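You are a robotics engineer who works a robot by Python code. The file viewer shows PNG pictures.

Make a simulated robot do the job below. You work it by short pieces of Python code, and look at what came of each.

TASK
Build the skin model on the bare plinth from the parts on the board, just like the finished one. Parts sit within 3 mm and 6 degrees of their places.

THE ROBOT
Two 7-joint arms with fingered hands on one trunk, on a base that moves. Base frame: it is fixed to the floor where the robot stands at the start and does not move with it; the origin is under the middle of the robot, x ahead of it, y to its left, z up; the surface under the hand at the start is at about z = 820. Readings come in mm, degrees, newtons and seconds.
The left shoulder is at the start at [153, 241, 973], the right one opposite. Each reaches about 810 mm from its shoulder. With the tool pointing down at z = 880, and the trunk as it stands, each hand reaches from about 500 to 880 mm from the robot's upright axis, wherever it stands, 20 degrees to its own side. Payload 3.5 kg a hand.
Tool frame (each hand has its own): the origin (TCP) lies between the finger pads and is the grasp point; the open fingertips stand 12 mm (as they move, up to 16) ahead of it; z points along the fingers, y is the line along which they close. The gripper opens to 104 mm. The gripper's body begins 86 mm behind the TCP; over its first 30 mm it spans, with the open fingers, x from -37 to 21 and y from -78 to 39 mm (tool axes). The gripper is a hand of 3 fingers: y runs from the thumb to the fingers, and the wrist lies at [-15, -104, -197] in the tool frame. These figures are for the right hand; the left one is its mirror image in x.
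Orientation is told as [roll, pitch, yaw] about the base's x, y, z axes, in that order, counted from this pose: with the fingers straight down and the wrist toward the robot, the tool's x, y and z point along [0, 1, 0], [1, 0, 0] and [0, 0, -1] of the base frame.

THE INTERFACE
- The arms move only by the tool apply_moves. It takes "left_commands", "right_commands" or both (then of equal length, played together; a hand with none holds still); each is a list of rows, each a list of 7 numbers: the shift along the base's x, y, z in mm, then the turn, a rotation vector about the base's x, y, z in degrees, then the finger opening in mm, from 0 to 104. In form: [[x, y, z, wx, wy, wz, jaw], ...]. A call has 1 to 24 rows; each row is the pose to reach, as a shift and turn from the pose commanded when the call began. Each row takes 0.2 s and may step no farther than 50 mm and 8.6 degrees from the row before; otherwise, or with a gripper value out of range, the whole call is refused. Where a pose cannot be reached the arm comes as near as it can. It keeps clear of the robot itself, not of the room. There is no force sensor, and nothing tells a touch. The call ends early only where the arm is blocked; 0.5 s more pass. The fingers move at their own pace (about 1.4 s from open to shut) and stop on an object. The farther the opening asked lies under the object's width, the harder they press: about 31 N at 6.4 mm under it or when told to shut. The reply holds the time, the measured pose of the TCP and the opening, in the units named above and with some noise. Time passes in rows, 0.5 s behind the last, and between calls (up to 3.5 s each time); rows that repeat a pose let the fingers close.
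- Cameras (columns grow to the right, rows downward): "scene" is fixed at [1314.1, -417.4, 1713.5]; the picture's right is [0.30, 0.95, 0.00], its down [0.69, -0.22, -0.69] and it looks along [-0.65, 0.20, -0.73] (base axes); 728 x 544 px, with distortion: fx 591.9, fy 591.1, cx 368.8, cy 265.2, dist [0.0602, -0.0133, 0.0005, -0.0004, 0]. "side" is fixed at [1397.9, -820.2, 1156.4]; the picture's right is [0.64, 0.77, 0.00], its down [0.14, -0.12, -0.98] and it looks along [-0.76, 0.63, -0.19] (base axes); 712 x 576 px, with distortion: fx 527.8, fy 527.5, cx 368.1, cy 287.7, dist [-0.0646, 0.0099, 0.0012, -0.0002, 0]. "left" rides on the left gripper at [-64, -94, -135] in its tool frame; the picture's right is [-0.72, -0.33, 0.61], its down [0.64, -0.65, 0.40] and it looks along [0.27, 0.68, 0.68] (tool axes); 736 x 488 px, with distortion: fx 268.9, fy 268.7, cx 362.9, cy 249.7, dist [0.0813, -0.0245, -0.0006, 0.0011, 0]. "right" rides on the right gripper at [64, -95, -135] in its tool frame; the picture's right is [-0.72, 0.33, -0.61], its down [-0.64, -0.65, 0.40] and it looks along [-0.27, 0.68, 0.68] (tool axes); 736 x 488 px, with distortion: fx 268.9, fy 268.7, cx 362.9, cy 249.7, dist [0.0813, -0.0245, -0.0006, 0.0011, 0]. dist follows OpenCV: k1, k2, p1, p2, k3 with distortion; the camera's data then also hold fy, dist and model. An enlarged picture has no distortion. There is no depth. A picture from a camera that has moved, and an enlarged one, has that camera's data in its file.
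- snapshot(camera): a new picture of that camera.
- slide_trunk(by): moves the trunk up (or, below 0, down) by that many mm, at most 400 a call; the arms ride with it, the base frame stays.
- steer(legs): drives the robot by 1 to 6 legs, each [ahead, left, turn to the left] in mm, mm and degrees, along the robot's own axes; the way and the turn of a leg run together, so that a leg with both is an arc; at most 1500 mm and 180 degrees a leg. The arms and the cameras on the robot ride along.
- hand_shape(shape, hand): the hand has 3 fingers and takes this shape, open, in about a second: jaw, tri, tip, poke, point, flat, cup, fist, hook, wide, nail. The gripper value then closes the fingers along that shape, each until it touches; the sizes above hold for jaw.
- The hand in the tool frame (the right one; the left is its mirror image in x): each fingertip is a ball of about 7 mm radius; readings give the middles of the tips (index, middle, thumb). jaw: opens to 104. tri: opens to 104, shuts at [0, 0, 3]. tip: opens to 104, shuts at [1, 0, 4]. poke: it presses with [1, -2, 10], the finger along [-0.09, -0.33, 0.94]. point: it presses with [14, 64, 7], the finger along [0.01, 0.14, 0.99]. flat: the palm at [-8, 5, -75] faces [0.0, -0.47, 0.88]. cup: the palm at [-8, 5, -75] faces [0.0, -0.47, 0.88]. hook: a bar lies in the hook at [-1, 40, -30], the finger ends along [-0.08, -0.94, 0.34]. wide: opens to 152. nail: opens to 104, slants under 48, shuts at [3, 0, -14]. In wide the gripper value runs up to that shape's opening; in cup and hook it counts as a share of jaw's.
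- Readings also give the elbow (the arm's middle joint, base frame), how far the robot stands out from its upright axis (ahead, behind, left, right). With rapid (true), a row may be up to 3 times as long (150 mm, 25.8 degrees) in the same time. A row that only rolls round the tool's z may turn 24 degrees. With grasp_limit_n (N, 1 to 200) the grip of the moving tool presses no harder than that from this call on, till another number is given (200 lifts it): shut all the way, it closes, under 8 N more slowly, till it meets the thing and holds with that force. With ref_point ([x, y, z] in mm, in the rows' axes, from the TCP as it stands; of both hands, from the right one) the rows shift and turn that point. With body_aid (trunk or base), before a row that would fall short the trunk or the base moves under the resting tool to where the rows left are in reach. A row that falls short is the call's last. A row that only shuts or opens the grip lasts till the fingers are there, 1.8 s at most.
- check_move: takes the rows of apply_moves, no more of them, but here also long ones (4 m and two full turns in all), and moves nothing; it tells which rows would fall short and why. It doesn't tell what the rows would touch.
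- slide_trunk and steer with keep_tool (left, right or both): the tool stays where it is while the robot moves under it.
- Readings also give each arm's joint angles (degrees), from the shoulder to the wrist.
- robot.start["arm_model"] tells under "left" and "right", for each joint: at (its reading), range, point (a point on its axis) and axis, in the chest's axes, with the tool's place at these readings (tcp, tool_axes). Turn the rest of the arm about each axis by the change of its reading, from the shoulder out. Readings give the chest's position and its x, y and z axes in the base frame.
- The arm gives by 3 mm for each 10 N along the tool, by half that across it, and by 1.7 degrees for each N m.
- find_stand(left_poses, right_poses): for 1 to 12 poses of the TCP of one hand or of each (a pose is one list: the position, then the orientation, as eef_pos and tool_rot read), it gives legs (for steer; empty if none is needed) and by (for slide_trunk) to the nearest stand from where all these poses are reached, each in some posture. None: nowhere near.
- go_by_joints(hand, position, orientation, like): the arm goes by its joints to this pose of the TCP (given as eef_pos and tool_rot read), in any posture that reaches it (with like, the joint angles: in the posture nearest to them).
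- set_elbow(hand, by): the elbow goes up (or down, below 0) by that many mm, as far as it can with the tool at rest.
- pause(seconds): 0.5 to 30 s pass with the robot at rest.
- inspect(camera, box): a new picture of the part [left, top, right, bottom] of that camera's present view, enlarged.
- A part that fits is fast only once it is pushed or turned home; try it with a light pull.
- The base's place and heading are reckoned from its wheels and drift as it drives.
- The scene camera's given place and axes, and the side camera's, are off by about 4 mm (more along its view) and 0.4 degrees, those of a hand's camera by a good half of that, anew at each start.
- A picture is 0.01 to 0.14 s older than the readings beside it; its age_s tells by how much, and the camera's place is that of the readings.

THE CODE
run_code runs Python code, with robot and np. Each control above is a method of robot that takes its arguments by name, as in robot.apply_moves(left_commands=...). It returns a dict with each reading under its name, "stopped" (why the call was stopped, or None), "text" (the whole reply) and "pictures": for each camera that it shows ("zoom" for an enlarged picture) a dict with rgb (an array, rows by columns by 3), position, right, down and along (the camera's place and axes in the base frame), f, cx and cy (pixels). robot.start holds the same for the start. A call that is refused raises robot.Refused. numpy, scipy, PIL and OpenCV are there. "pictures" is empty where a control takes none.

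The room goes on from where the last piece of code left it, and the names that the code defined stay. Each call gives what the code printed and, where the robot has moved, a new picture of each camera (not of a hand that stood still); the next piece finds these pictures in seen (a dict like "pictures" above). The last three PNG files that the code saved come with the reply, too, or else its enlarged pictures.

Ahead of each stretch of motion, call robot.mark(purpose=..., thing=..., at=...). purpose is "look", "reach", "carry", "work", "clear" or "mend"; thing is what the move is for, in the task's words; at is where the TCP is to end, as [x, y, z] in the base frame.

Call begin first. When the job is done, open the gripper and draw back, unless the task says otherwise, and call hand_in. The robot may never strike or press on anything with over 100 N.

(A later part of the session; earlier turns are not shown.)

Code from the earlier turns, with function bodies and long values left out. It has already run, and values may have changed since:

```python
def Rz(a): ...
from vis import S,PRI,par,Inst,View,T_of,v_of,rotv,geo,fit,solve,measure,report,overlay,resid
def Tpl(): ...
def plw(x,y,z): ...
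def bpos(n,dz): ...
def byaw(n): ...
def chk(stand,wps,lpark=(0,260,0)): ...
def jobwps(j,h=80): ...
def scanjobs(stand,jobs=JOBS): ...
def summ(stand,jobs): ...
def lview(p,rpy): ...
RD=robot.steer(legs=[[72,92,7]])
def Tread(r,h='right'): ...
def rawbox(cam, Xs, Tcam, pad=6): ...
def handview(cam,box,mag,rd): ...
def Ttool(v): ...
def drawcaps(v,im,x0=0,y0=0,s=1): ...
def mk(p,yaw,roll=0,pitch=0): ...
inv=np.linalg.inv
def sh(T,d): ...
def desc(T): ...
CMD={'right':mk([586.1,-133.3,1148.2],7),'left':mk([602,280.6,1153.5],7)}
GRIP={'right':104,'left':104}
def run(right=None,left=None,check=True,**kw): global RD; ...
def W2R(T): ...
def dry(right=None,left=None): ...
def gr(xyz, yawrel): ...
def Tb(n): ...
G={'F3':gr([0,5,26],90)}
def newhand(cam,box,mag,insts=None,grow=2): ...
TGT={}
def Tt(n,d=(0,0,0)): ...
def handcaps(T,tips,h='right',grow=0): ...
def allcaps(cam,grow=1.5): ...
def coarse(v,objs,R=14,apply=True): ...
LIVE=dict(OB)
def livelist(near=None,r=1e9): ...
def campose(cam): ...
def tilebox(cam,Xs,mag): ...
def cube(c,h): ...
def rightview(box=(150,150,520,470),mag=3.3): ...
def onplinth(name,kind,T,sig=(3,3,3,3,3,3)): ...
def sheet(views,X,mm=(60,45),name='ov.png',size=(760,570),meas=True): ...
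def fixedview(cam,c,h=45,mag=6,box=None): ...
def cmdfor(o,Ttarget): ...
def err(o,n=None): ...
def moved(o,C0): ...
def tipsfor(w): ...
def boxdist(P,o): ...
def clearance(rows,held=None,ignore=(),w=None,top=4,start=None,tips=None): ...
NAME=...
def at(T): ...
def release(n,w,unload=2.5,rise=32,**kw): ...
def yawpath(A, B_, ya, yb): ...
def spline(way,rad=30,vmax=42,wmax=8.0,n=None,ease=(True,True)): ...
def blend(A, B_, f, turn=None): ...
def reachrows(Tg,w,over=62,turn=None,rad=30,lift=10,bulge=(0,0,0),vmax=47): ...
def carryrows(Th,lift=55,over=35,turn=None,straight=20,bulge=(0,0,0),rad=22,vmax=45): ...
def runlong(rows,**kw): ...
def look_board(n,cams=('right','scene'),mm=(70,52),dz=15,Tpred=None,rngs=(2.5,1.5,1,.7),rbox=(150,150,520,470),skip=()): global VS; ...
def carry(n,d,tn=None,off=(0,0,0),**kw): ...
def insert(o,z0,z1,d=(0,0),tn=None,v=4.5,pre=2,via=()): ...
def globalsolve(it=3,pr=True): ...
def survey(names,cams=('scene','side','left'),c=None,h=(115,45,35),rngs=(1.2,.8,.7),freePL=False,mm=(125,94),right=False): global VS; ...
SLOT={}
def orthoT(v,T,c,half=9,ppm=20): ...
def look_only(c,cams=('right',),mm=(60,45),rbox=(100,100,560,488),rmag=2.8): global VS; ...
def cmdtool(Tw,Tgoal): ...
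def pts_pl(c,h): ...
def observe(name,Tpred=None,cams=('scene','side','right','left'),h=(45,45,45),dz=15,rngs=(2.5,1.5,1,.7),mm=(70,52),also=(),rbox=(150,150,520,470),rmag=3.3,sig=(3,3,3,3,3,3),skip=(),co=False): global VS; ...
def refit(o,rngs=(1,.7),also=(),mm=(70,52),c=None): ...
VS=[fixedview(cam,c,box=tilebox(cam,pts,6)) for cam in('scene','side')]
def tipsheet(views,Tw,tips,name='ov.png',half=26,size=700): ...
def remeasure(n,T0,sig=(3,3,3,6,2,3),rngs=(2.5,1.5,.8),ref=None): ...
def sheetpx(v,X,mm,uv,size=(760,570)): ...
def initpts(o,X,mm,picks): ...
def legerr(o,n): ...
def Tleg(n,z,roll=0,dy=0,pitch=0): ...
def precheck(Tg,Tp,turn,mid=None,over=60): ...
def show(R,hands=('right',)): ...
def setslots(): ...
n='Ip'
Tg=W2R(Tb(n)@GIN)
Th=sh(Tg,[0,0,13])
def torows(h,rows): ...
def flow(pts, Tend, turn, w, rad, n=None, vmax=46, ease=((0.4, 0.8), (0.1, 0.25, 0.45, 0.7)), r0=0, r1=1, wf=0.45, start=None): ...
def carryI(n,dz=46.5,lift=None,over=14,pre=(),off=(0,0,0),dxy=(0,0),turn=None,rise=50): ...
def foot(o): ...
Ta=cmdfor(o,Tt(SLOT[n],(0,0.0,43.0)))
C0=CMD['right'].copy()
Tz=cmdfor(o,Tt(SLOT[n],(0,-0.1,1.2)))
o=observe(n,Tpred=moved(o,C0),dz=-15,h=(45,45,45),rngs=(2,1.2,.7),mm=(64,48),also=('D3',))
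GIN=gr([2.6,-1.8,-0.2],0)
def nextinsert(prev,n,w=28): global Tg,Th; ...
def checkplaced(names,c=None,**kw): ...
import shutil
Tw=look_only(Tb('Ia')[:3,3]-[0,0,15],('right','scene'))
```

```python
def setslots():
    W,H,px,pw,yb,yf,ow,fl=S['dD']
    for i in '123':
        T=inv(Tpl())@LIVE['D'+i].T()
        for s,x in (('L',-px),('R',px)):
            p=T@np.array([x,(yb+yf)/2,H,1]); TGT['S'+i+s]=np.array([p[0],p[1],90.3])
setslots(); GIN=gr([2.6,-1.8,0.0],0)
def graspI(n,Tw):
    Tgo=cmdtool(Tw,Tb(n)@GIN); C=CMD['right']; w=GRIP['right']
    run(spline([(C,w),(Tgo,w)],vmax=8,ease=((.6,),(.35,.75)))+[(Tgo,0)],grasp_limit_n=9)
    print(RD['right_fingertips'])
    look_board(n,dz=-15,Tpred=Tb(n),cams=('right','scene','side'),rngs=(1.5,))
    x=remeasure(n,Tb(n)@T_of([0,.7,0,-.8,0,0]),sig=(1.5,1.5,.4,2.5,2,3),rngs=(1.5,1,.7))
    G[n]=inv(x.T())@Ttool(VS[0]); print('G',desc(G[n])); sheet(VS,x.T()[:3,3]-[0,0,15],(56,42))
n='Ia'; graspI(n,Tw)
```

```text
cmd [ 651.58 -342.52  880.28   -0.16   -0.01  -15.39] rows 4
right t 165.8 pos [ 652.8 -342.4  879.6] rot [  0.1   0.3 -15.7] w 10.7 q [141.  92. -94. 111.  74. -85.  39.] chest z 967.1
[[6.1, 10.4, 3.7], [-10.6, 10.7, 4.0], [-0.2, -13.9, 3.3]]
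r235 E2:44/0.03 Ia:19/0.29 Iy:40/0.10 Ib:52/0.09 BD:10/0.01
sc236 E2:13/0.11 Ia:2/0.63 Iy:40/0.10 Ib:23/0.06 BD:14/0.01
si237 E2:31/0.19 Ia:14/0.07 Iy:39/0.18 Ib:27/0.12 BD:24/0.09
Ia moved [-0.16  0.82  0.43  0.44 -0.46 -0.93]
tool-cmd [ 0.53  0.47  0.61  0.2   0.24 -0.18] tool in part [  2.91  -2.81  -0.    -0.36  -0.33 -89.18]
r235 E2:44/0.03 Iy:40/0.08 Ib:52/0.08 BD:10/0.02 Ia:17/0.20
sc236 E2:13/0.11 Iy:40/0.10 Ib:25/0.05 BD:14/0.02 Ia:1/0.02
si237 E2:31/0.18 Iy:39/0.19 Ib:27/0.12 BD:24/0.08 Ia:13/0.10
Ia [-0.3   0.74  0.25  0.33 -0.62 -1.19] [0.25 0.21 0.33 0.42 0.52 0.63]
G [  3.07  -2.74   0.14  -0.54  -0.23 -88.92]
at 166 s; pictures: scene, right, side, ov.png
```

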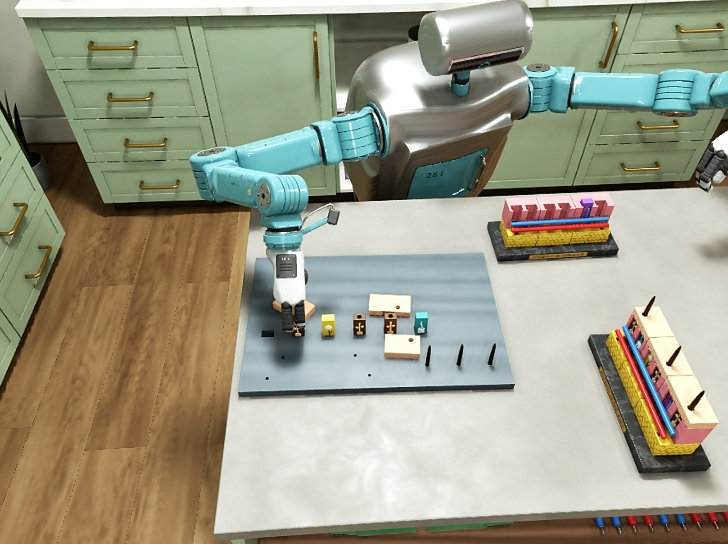

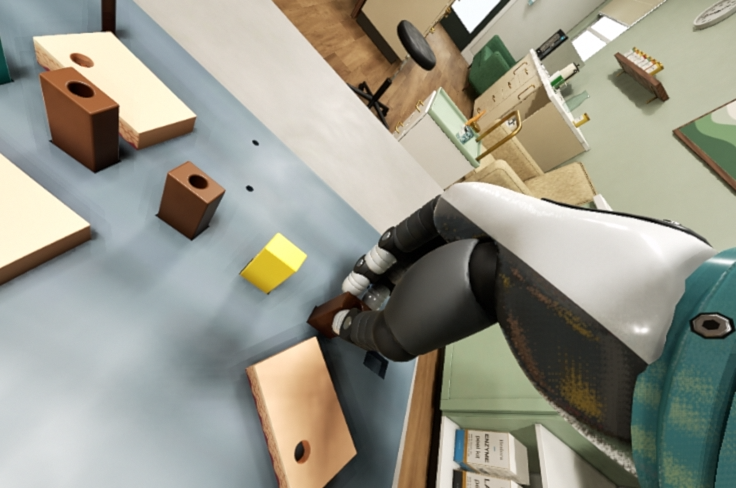

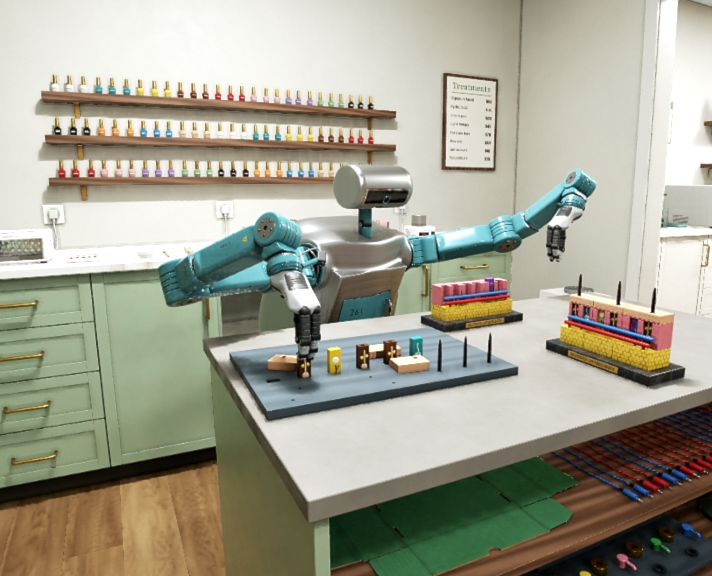

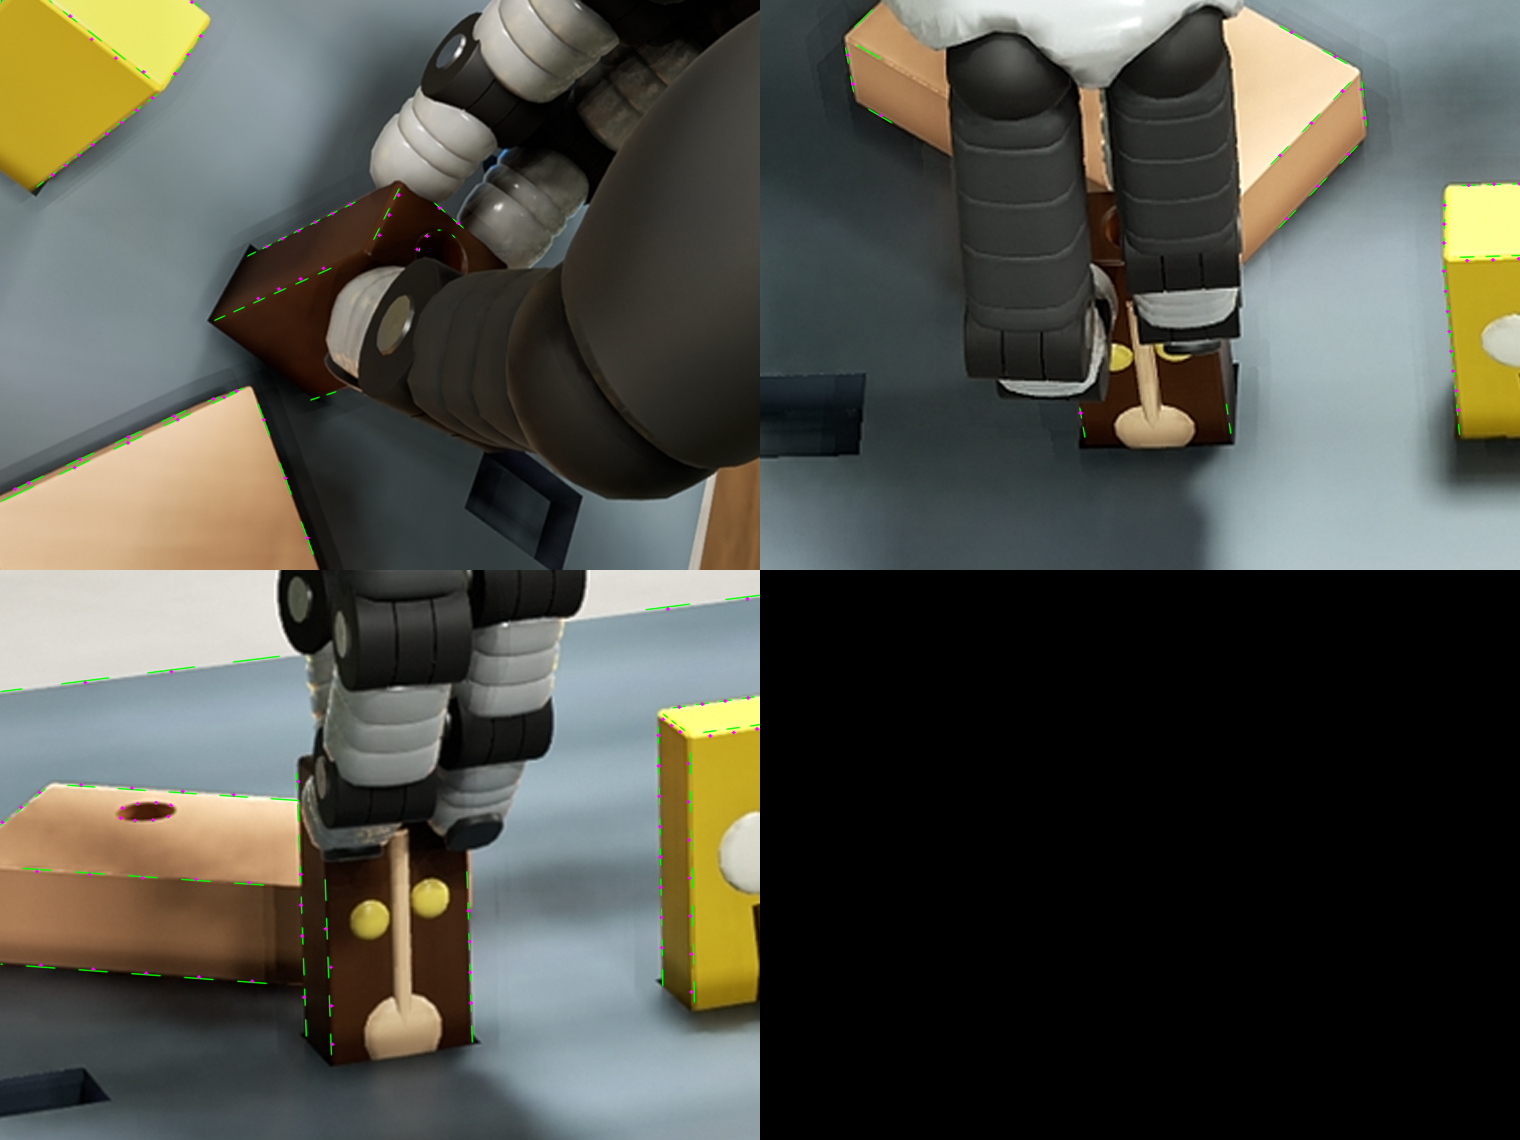

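```python
def goI(n,off=(1.5,0,-1.7),dz=46.2,over=17):
    C=CMD['right']; pre=[(sh(C,[0,0,z]),0) for z in (2,6.5,14)]
    Gm=G[n].copy(); G[n]=blend(Gm,gr([desc(Gm)[0],-3.1,desc(Gm)[2]],2.0),.6)
    rows,cl=carryI(n,dz=dz,pre=pre,off=off,over=over,rise=58)
    bad=[c for c in cl if c[1][0]<2.5 and c[0]!='part-BD']
    if bad: raise RuntimeError(bad)
    runlong(rows)
    o=observe(n,Tpred=Tt(SLOT[n],(0,0,dz)),dz=-40,h=(45,45,55),rngs=(3,2,1.2,.7),mm=(64,48),also=('D'+SLOT[n][1],)); setslots()
    print('err',err(o,SLOT[n]),'foot',foot(o),RD['right_fingertips']); return o
o=goI(n)
```

```text
clearance [('part-BD', -5.1, 2), ('part-D3', 5.2, 22), ('part-Ip', 7.3, 22), ('part-E2', 10.9, 3), ('hand-E2', 17.7, 1)]
cmd [578.99 305.86 981.29  -0.23  -0.1  -11.19] rows 22
right t 170.7 pos [580.7 305.  979.2] rot [ -0.2  -0.1 -11.3] w 10.6 q [ 151.  -22.  -88.   58.   89. -103.   94.] chest z 966.3
sc240 F2:6/0.23 F3:16/0.18 D2:28/0.13 D3:27/0.09 Ip:18/0.21 Ia:33/0.13 Vb:32/0.06 Vr:31/0.09 PL:1/0.06
si241 F1:29/0.15 F2:16/0.08 F3:29/0.14 D1:36/0.14 D2:44/0.14 D3:28/0.13 Ip:16/0.18 Ia:28/0.15 Vb:50/0.19 Vr:52/0.10 PL:5/0.02
r242 F1:6/0.21 F2:13/0.18 F3:29/0.08 D1:29/0.13 D2:29/0.03 D3:52/0.07 Ip:7/0.10 Ia:36/0.16 Vb:1/0.21 Vr:1/0.50 PL:49/0.12 BD:5/0.13
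l243 F1:10/0.07 F2:12/0.07 F3:32/0.09 D1:28/0.12 D2:24/0.10 D3:52/0.06 Ip:9/0.13 Ia:42/0.08 Vb:2/0.15 Vr:4/0.57 PL:29/0.11 BD:17/0.17
Ia err [ 0.69 -1.27 46.44 -0.41 -0.16  1.75] sd [0.07 0.08 0.05 0.11 0.11 0.16]
   D3 err [ 0.15  0.56 -0.21  0.04  0.03  0.13]
tool-cmd [ 2.62 -0.18 -1.61 -0.04 -0.16 -0.21] tool in part [  2.37  -2.89  -0.04  -0.41   0.16 -90.33]
err [ 0.54 -1.32 46.44 -0.41 -0.16  1.75] foot [ 0.68 -1.68 46.44] [[6.1, 10.4, 3.7], [-10.8, 10.3, 3.7], [-0.2, -13.9, 3.3]]
at 171 s; pictures: scene, right, side, ov.png
```

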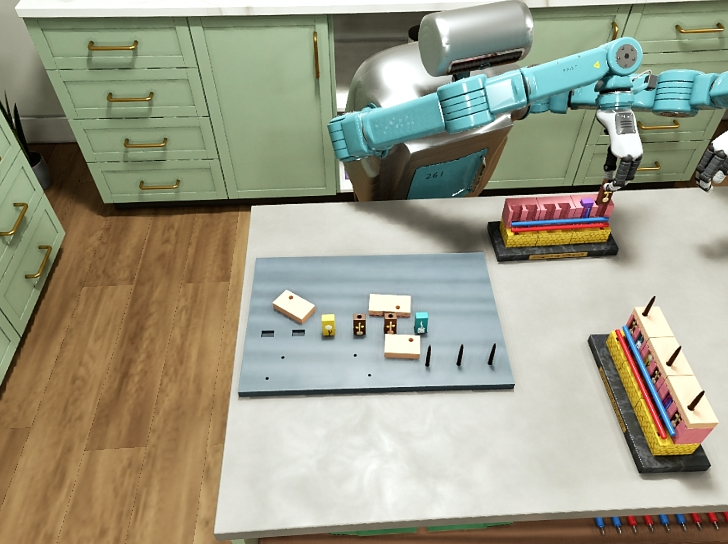

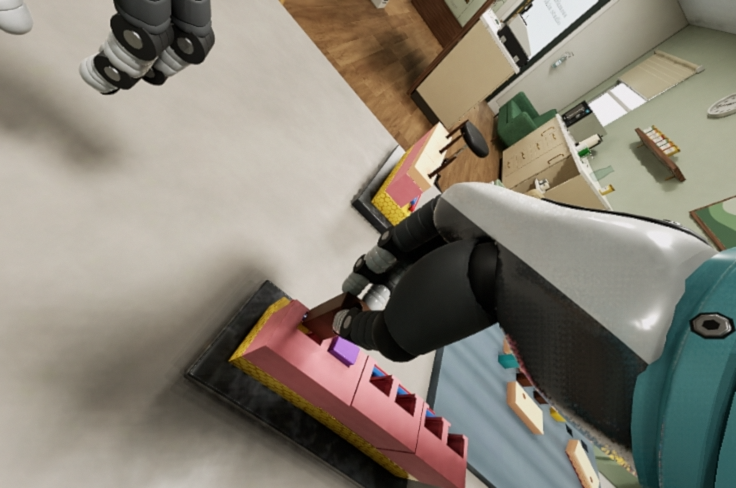

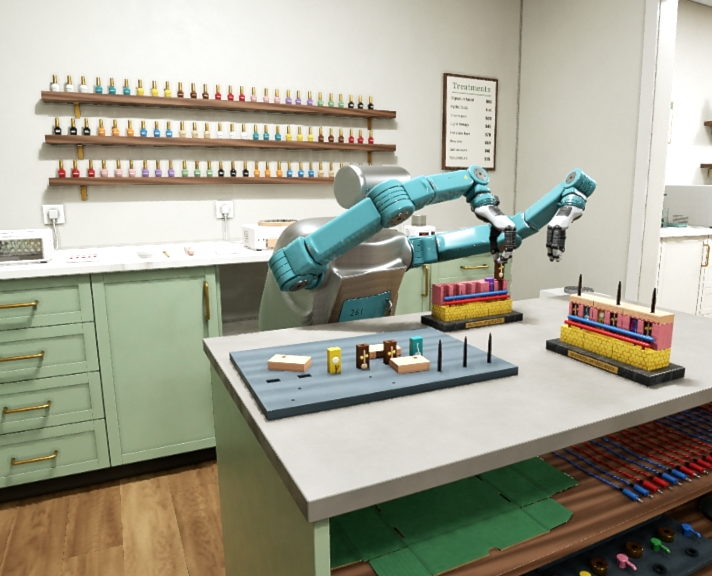

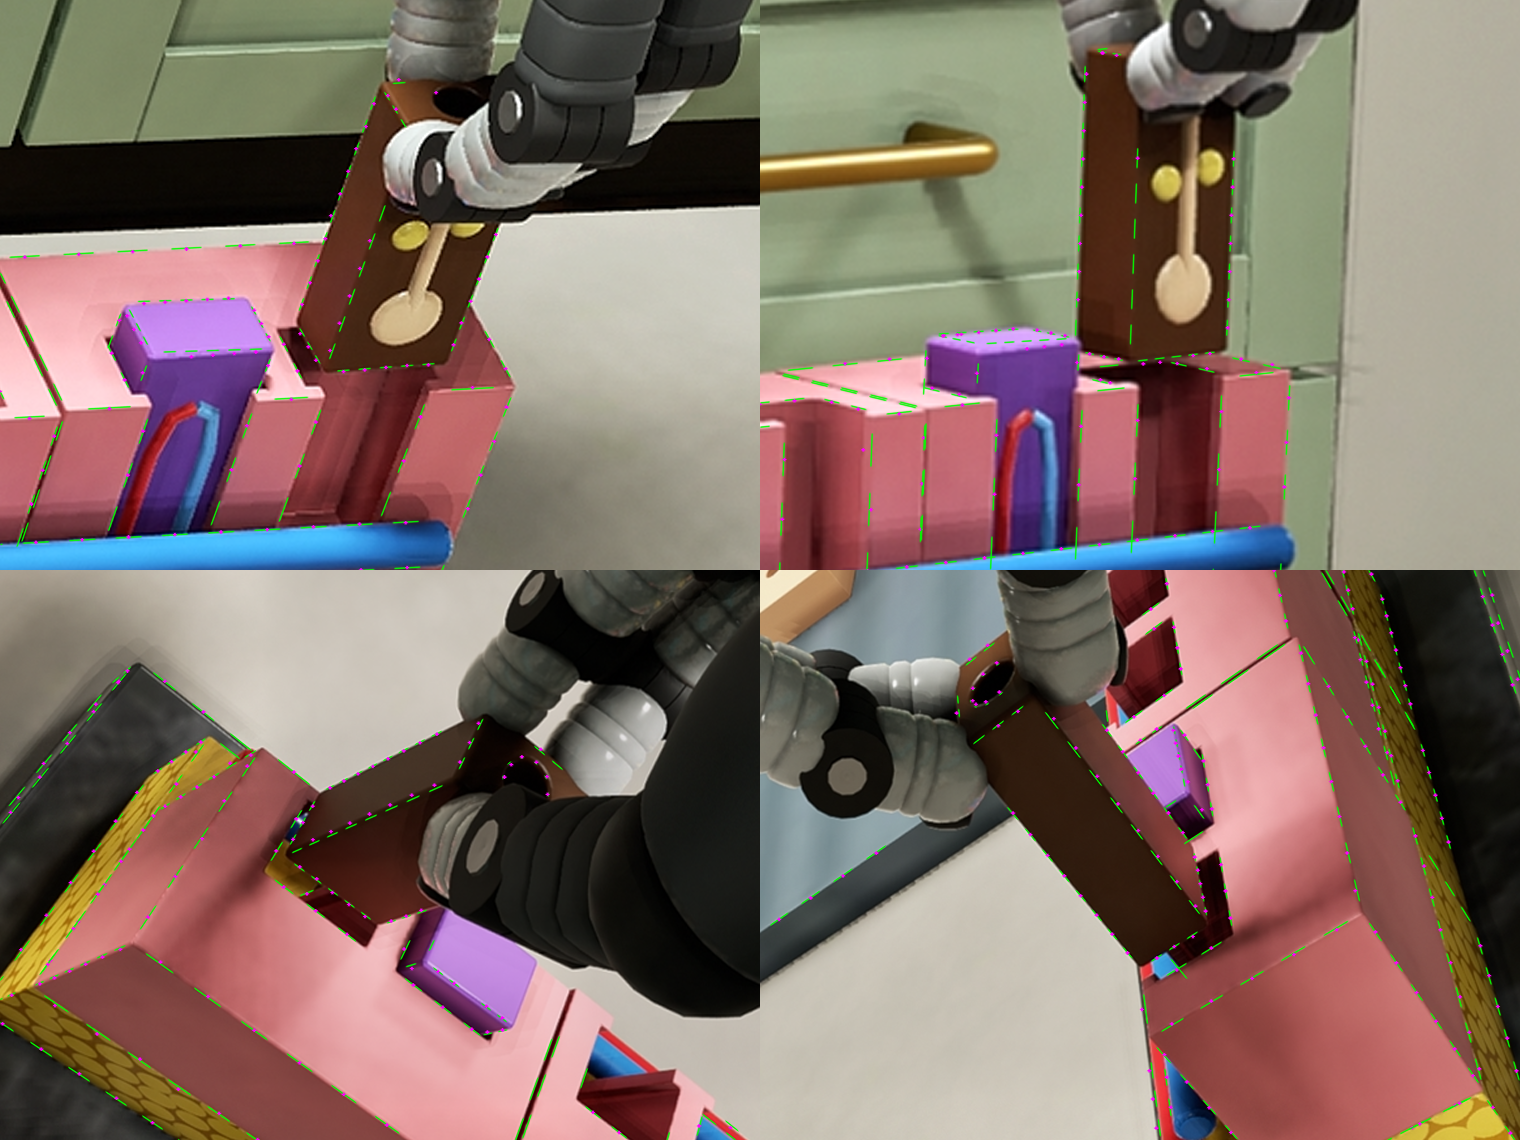

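```python
def dipI(o,zt=38.5,k=(.3,.33),cap=(.25,.55)):
    n=o.name; e=foot(o); d=[np.clip(k[i]*e[i],-cap[i],cap[i]) for i in (0,1)]
    C0=CMD['right'].copy(); Ta=cmdfor(o,Tt(SLOT[n],(d[0],d[1],44.6))); Tz=cmdfor(o,Tt(SLOT[n],(d[0],d[1],zt)))
    run([(Ta,0),(blend(Ta,Tz,.18),0),(blend(Ta,Tz,.55),0),(Tz,0)])
    o=observe(n,Tpred=moved(o,C0),dz=-35,h=(45,45,55),rngs=(2,1.2,.7),mm=(64,48),also=('D'+SLOT[n][1],)); setslots(); print('foot',foot(o)); return o
o=dipI(o)
```

```text
cmd [578.24 305.68 973.35  -0.38   0.31 -12.94] rows 4
right t 171.7 pos [578.8 306.1 974. ] rot [ -0.1   0.4 -12.8] w 10.2 q [ 152.  -22.  -90.   58.   91. -102.   96.] chest z 965.2
sc245 F2:7/0.21 F3:19/0.12 D2:28/0.13 D3:26/0.08 Ip:18/0.23 Ia:30/0.14 Vb:34/0.05 Vr:33/0.10 PL:2/0.04
si246 F1:30/0.14 F2:16/0.09 F3:30/0.15 D1:33/0.13 D2:44/0.16 D3:28/0.13 Ip:17/0.21 Ia:23/0.13 Vb:50/0.20 Vr:52/0.14 PL:7/0.05
r247 F1:8/0.19 F2:13/0.13 F3:29/0.11 D1:33/0.11 D2:25/0.04 D3:47/0.10 Ia:26/0.20 Vb:1/0.21 PL:51/0.11 BD:5/0.22
l248 F1:10/0.12 F2:12/0.05 F3:32/0.08 D1:24/0.16 D2:17/0.11 D3:51/0.07 Ip:8/0.17 Ia:33/0.13 Vb:2/0.13 Vr:4/0.58 PL:28/0.11 BD:9/0.08
Ia err [ 0.8   0.45 40.44  0.19  0.26  0.28] sd [0.08 0.08 0.07 0.13 0.14 0.17]
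   D3 err [ 0.13  0.55 -0.19  0.06  0.01  0.11]
tool-cmd [ 1.85  0.56  0.1   0.22 -0.03  0.04] tool in part [  2.39  -2.99  -0.22   0.1    0.09 -90.37]
foot [ 0.61  0.64 40.44]
at 172 s; pictures: scene, right, side, ov.png
```

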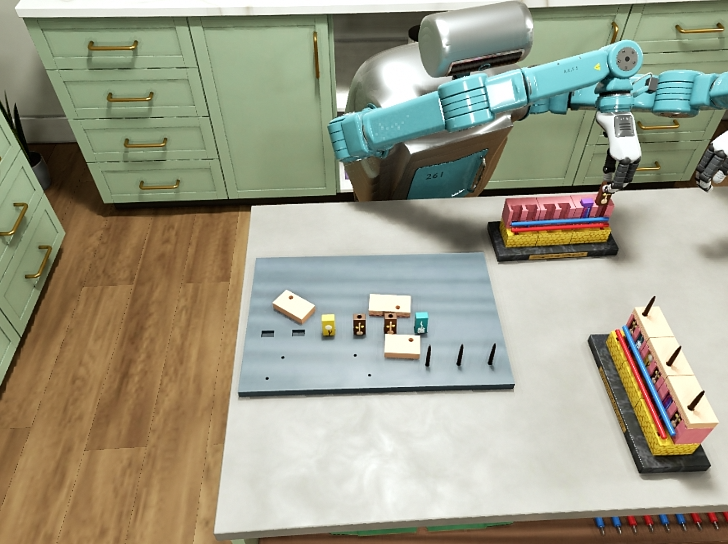

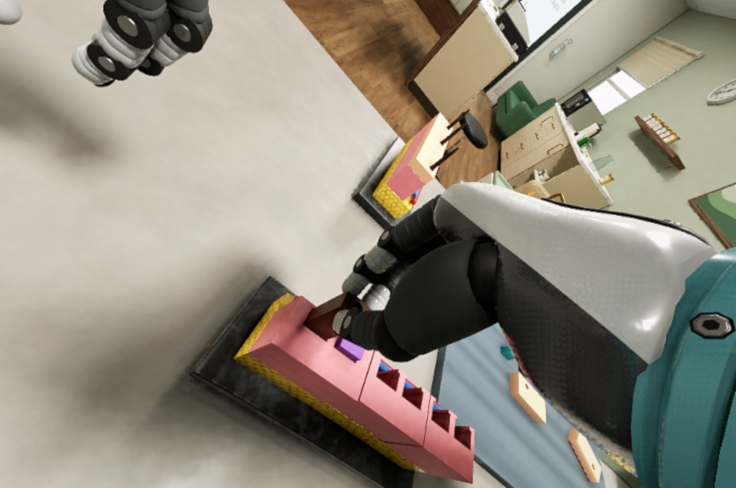

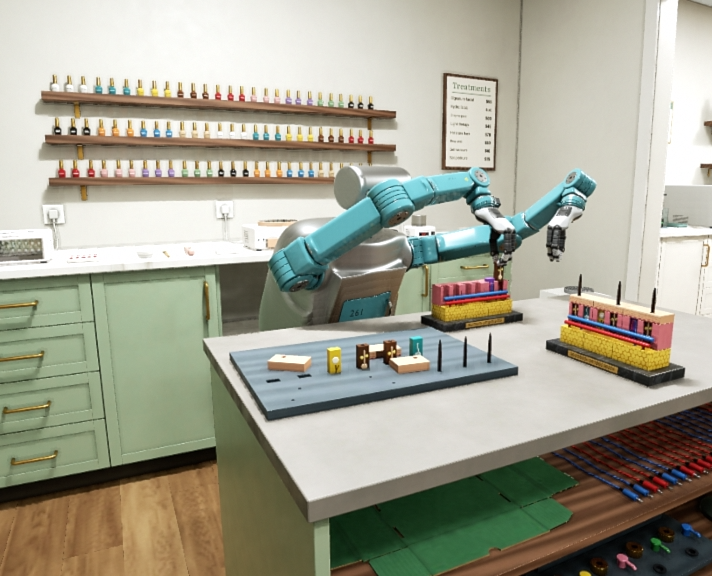

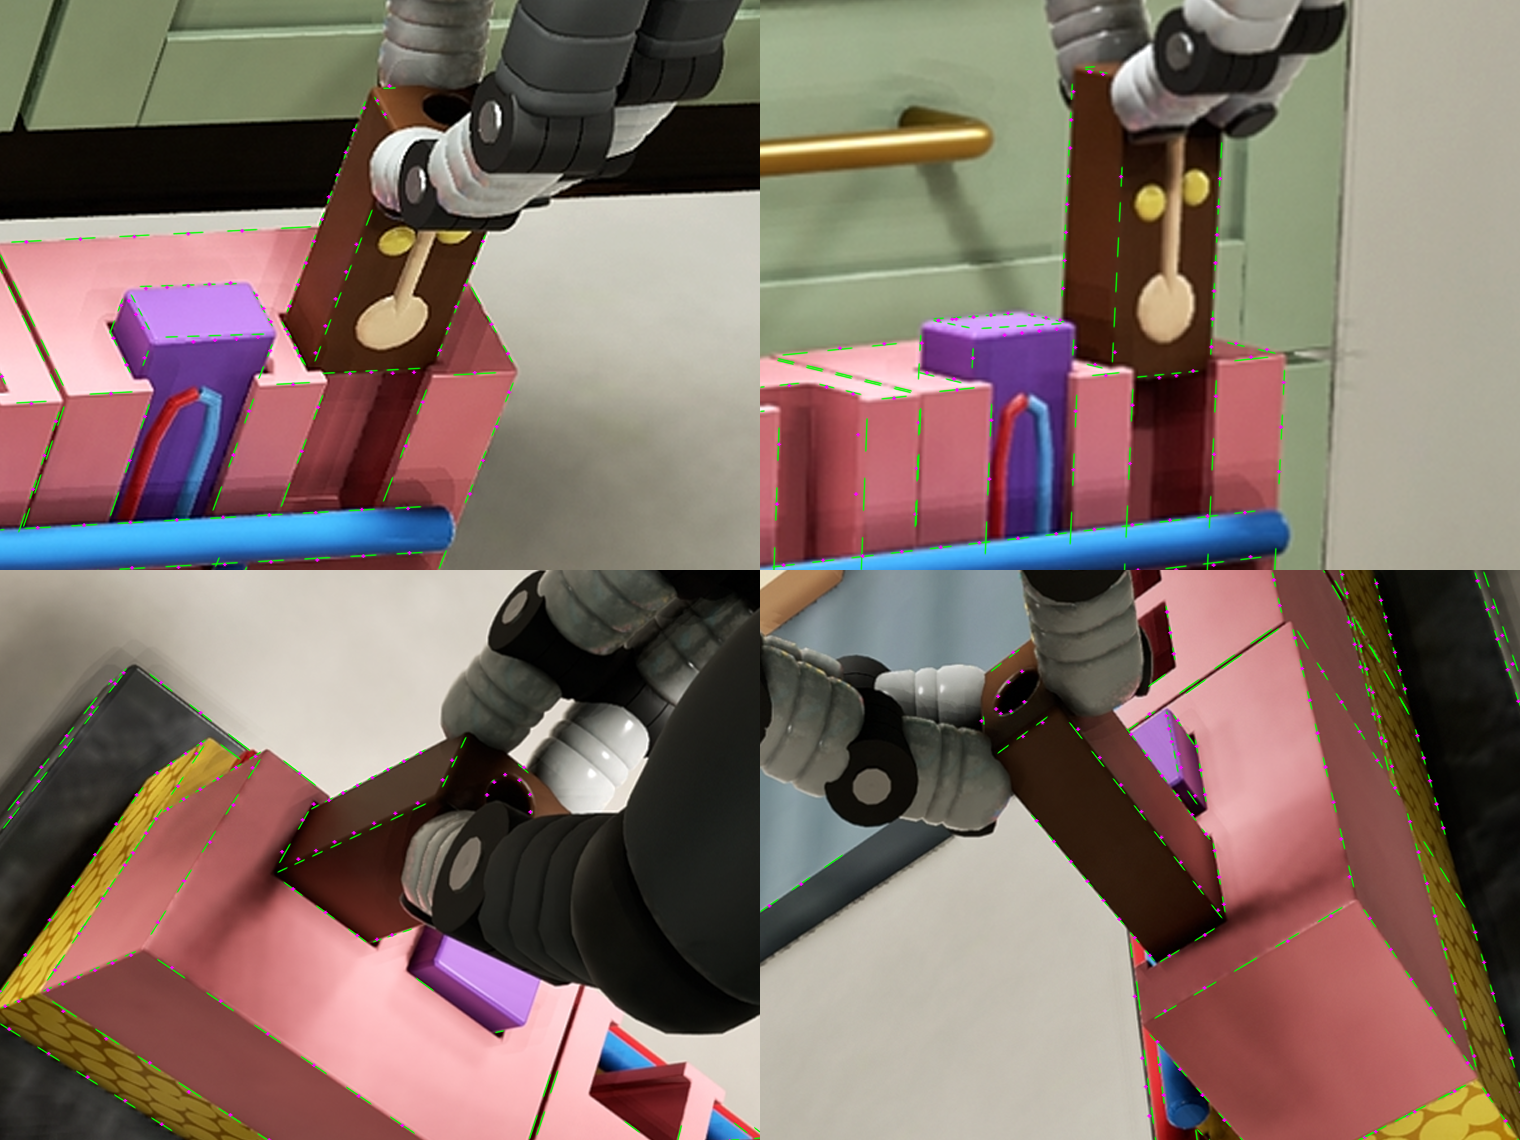

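```python
def homeI(o,zt=2.6,k=.25):
    n=o.name; e=err(o,SLOT[n]); C0=CMD['right'].copy(); Tz=cmdfor(o,Tt(SLOT[n],(k*e[0],k*e[1],zt))); Ta=Tz.copy(); Ta[2,3]=C0[2,3]-1.5
    run([(Ta,0)]+spline([(Ta,0),(Tz,0)],vmax=9,ease=((.5,),(.3,.64))))
    o=observe(n,Tpred=Tt(SLOT[n],(0,0,zt)),dz=-15,h=(45,45,45),rngs=(2.5,1.5,.8),mm=(64,48),also=('D'+SLOT[n][1],),sig=(1,1,3,.7,.7,1.5)); setslots(); print(RD['right_fingertips']); return o
o=homeI(o)
```

```text
cmd [578.46 304.97 935.52  -0.13   0.12 -13.22] rows 7
right t 173.3 pos [579.  305.6 936.4] rot [ -0.1  -0.1 -13.3] w 8.5 q [ 148.  -21.  -92.   64.   89. -100.  102.] chest z 965.4
sc250 F2:13/0.06 F3:24/0.06 D2:34/0.10 D3:18/0.05 Ip:19/0.29 Ia:5/0.03 Vb:34/0.06 Vr:33/0.10 PL:4/0.02
si251 F1:32/0.12 F2:16/0.09 F3:29/0.14 D1:36/0.15 D2:43/0.17 D3:23/0.12 Ip:17/0.23 Ia:2/0.94 Vb:50/0.19 Vr:52/0.08 PL:17/0.25
r252 F1:7/0.33 F2:13/0.15 F3:32/0.11 D1:30/0.11 D2:26/0.07 D3:44/0.13 Ia:9/0.13 PL:47/0.11 BD:3/0.15
l253 F1:10/0.08 F2:12/0.05 F3:35/0.10 D1:10/0.17 D2:10/0.17 D3:42/0.10 Ip:9/0.16 Ia:7/0.09 Vb:1/0.07 Vr:4/0.58 PL:42/0.09 BD:2/0.02
Ia err [ 0.32  0.18  2.6  -0.28  0.06 -0.05] sd [0.11 0.14 0.13 0.66 0.54 1.42]
   D3 err [ 0.13  0.22 -0.15  0.04 -0.16 -0.47]
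tool-cmd [ 1.67  0.88 -0.02  0.   -0.34 -0.21] tool in part [  2.57  -2.8   -0.36  -0.05   0.06 -90.56]
[[6.1, 10.4, 3.7], [-10.8, 10.3, 3.7], [-0.2, -13.9, 3.3]]
at 173 s; pictures: scene, right, side, ov.png
```

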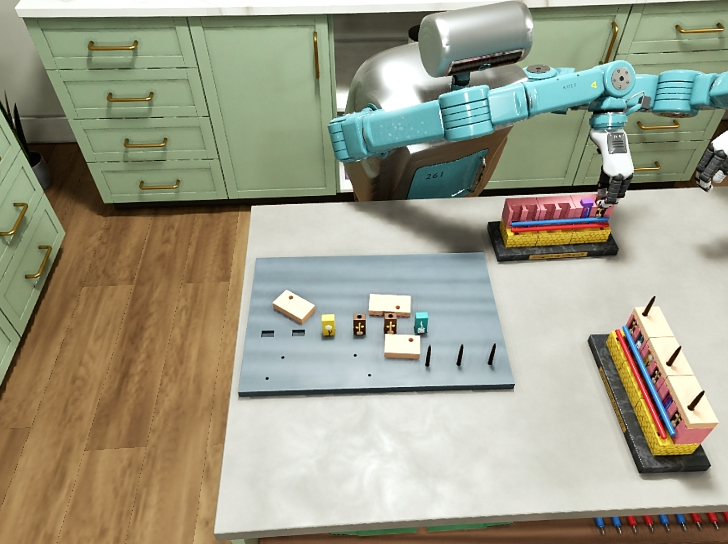

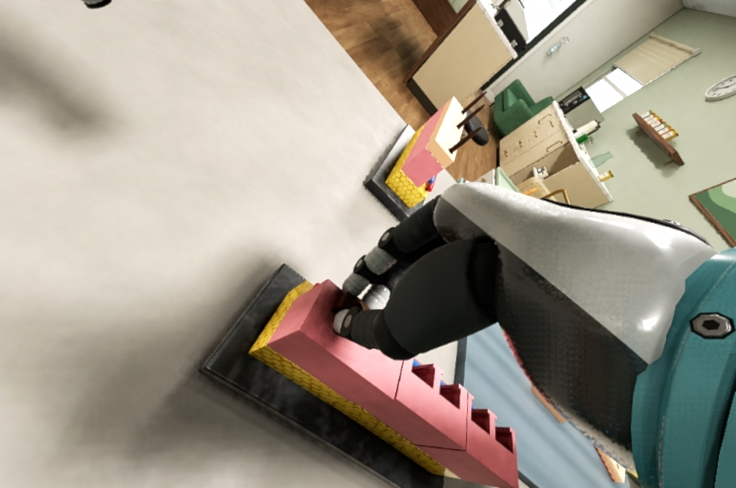

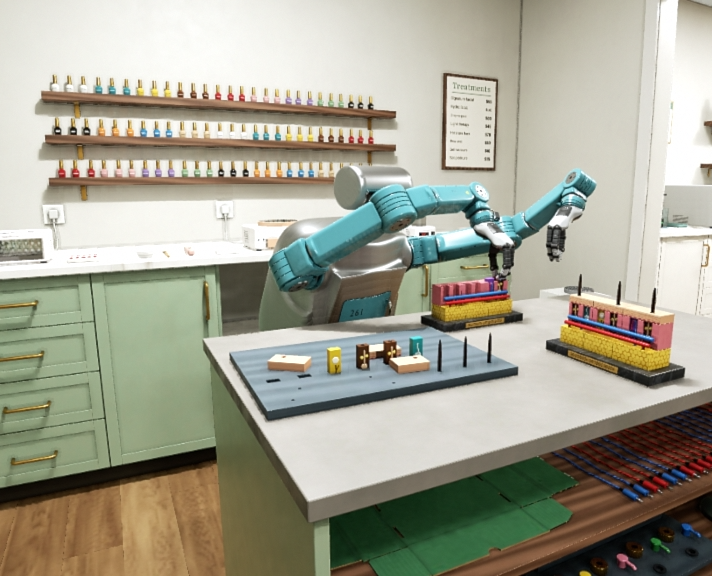

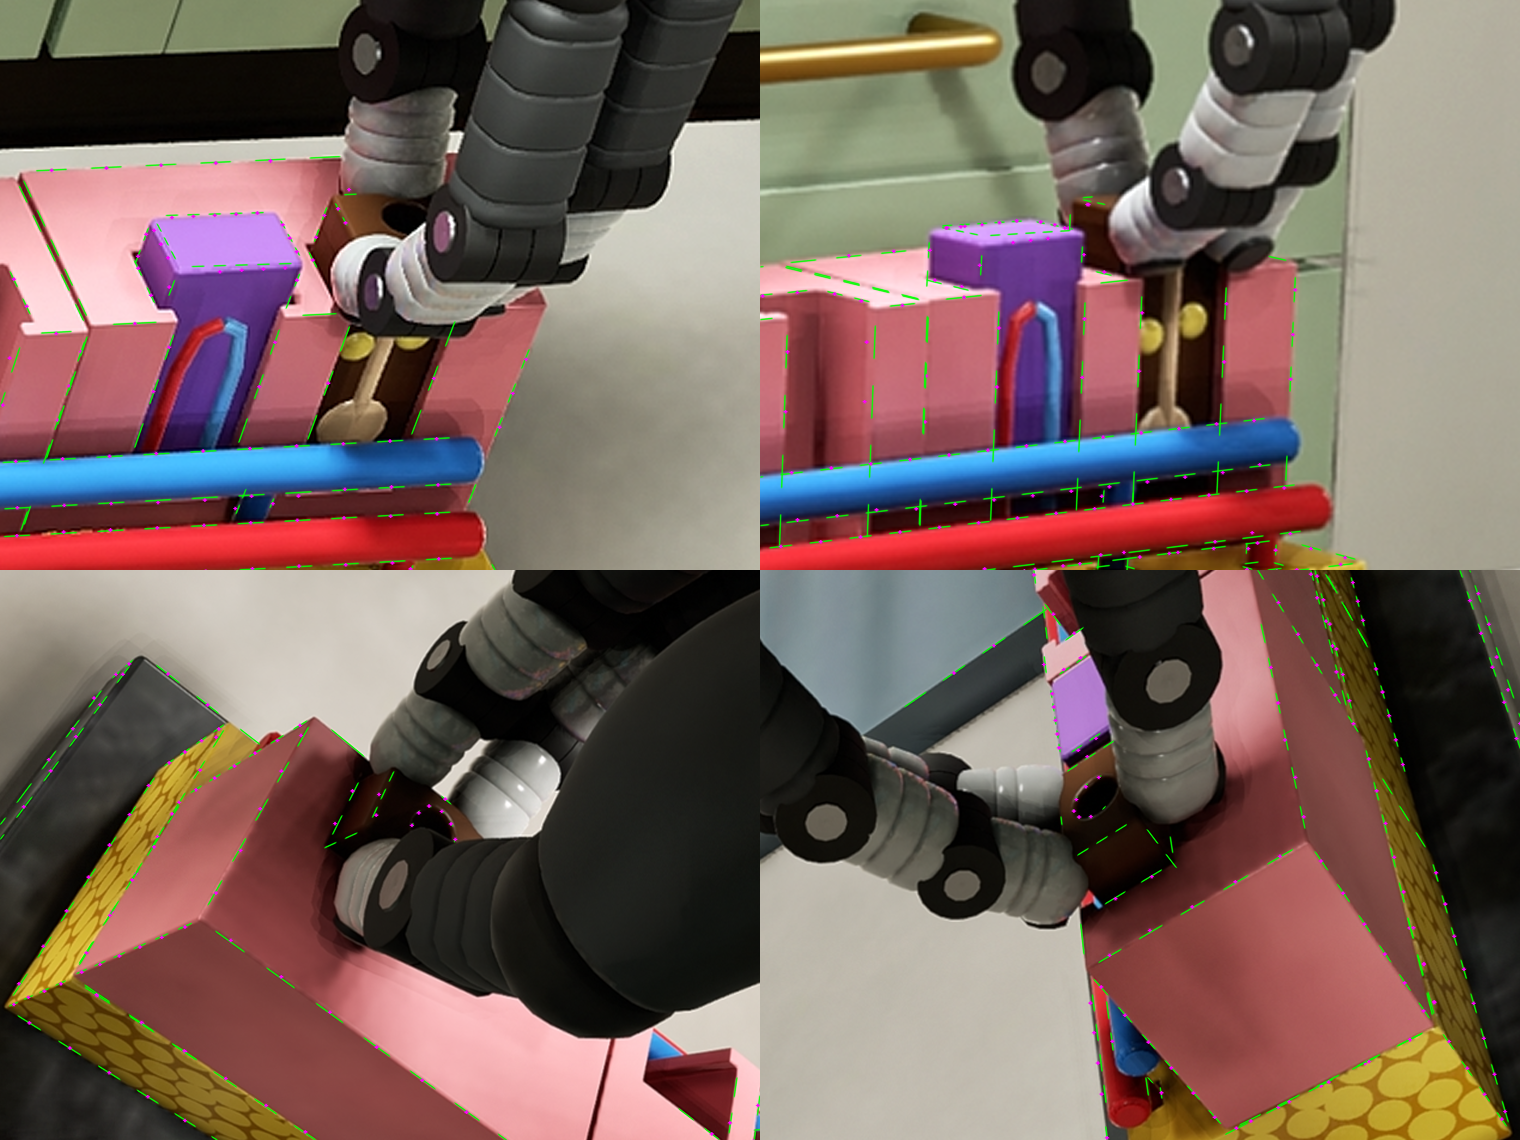

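```python
def checkplaced(names,c=None,h=(50,35,35),mm=(64,48),rngs=(2,1.2,.7),ins=()):
    global VS
    for m in ins: onplinth(m,LIVE[m].kind,Tt(SLOT[m]),(1,1,2,.6,.6,1.5))
    for m in names: onplinth(m,LIVE[m].kind,LIVE[m].T(),(1,1,1,1,1,1))
    al=list(ins)+list(names); c=LIVE[al[0]].T()[:3,3]-[0,0,15] if c is None else c
    pts=pts_pl((inv(Tpl())@np.r_[c,1])[:3],h); VS=[]
    for cam in ('scene','side','left'):
        m=6 if cam!='left' else 5; v=fixedview(cam,c,mag=m,box=tilebox(cam,pts,m)); v.insts=livelist(c,300); VS.append(v)
    fit(VS,[LIVE[m].k for m in al]+[v.loc[1] for v in VS],rngs); report(VS)
    for m in al: print(m,err(LIVE[m],SLOT.get(m,m)))
    sheet(VS,c,mm,name='ov1.png',size=(640,480))
def step(prev,n):
    onplinth(prev,LIVE[prev].kind,Tt(SLOT[prev]))
    nextinsert(prev,n)
    checkplaced(['D'+SLOT[prev][1]],ins=[prev]); setslots()
    Tw=look_only(Tb(n)[:3,3]-[0,0,15],('right','scene')); print('tool in part',desc(inv(Tb(n))@Tw)); return Tw
n='Iy'; Tw=step('Ia',n)
```

```text
cmd [578.46 304.97 951.52  -0.13   0.12 -13.22] rows 3
right t 175.2 pos [580.6 304.4 951.2] rot [ -0.2  -0.1 -13.3] w 30.7 q [ 149.  -21.  -91.   62.   89. -102.  100.] chest z 965.2
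clearance [('hand-Iy', 8.6, 16), ('hand-Ia', 13.6, 1), ('hand-Ip', 14.6, 2), ('hand-D3', 18.6, 1)]
cmd [ 666.58 -287.99  893.57   -0.05   -0.27  -14.98] rows 16
right t 178.8 pos [ 665.5 -287.8  892.9] rot [ -0.1  -0.2 -14.9] w 30.3 q [143.  85. -95. 114.  74. -87.  49.] chest z 965.9
sc257 F2:13/0.09 F3:24/0.10 D2:31/0.11 D3:32/0.04 Ip:15/0.53 Ia:29/0.06 Vb:34/0.93 Vr:33/0.06 PL:4/0.08
si258 F1:32/0.17 F2:16/0.15 F3:30/0.16 D1:36/0.16 D2:44/0.16 D3:29/0.15 Ip:18/0.36 Ia:21/0.31 Vb:50/0.38 Vr:52/0.04 PL:19/0.20
l259 F1:10/0.11 F2:12/0.15 F3:36/0.08 D1:9/0.11 D2:31/0.10 D3:47/0.04 Ip:19/0.21 Ia:30/0.08 Vr:5/0.54 PL:41/0.03 BD:9/0.11
Ia [ 0.42  0.15 -0.5   1.02  0.16  0.69]
D3 [ 0.18  0.07 -0.2  -0.33  0.1   0.23]
coarse (array([-7.,  0.]), np.float64(2.3619025612881943))
r260 E1:45/0.04 E2:33/0.10 E3:24/0.07 Iy:26/0.10 Ib:50/0.07 Ic:52/0.09 It:21/0.22 H1:7/0.04 BD:16/0.05
sc261 E1:16/0.08 E2:48/0.10 E3:16/0.06 Iy:3/0.03 Ib:50/0.07 Ic:21/0.05
noise [ 1.18  0.08  0.88 -0.07  0.02  0.02] tool-cmd [-0.81  0.41 -0.21  0.09  0.03  0.  ]
tool in part [  2.77  -0.97  12.79   0.09   0.03 -90.  ]
at 179 s; pictures: scene, right, side, ov1.png, ov.png
```

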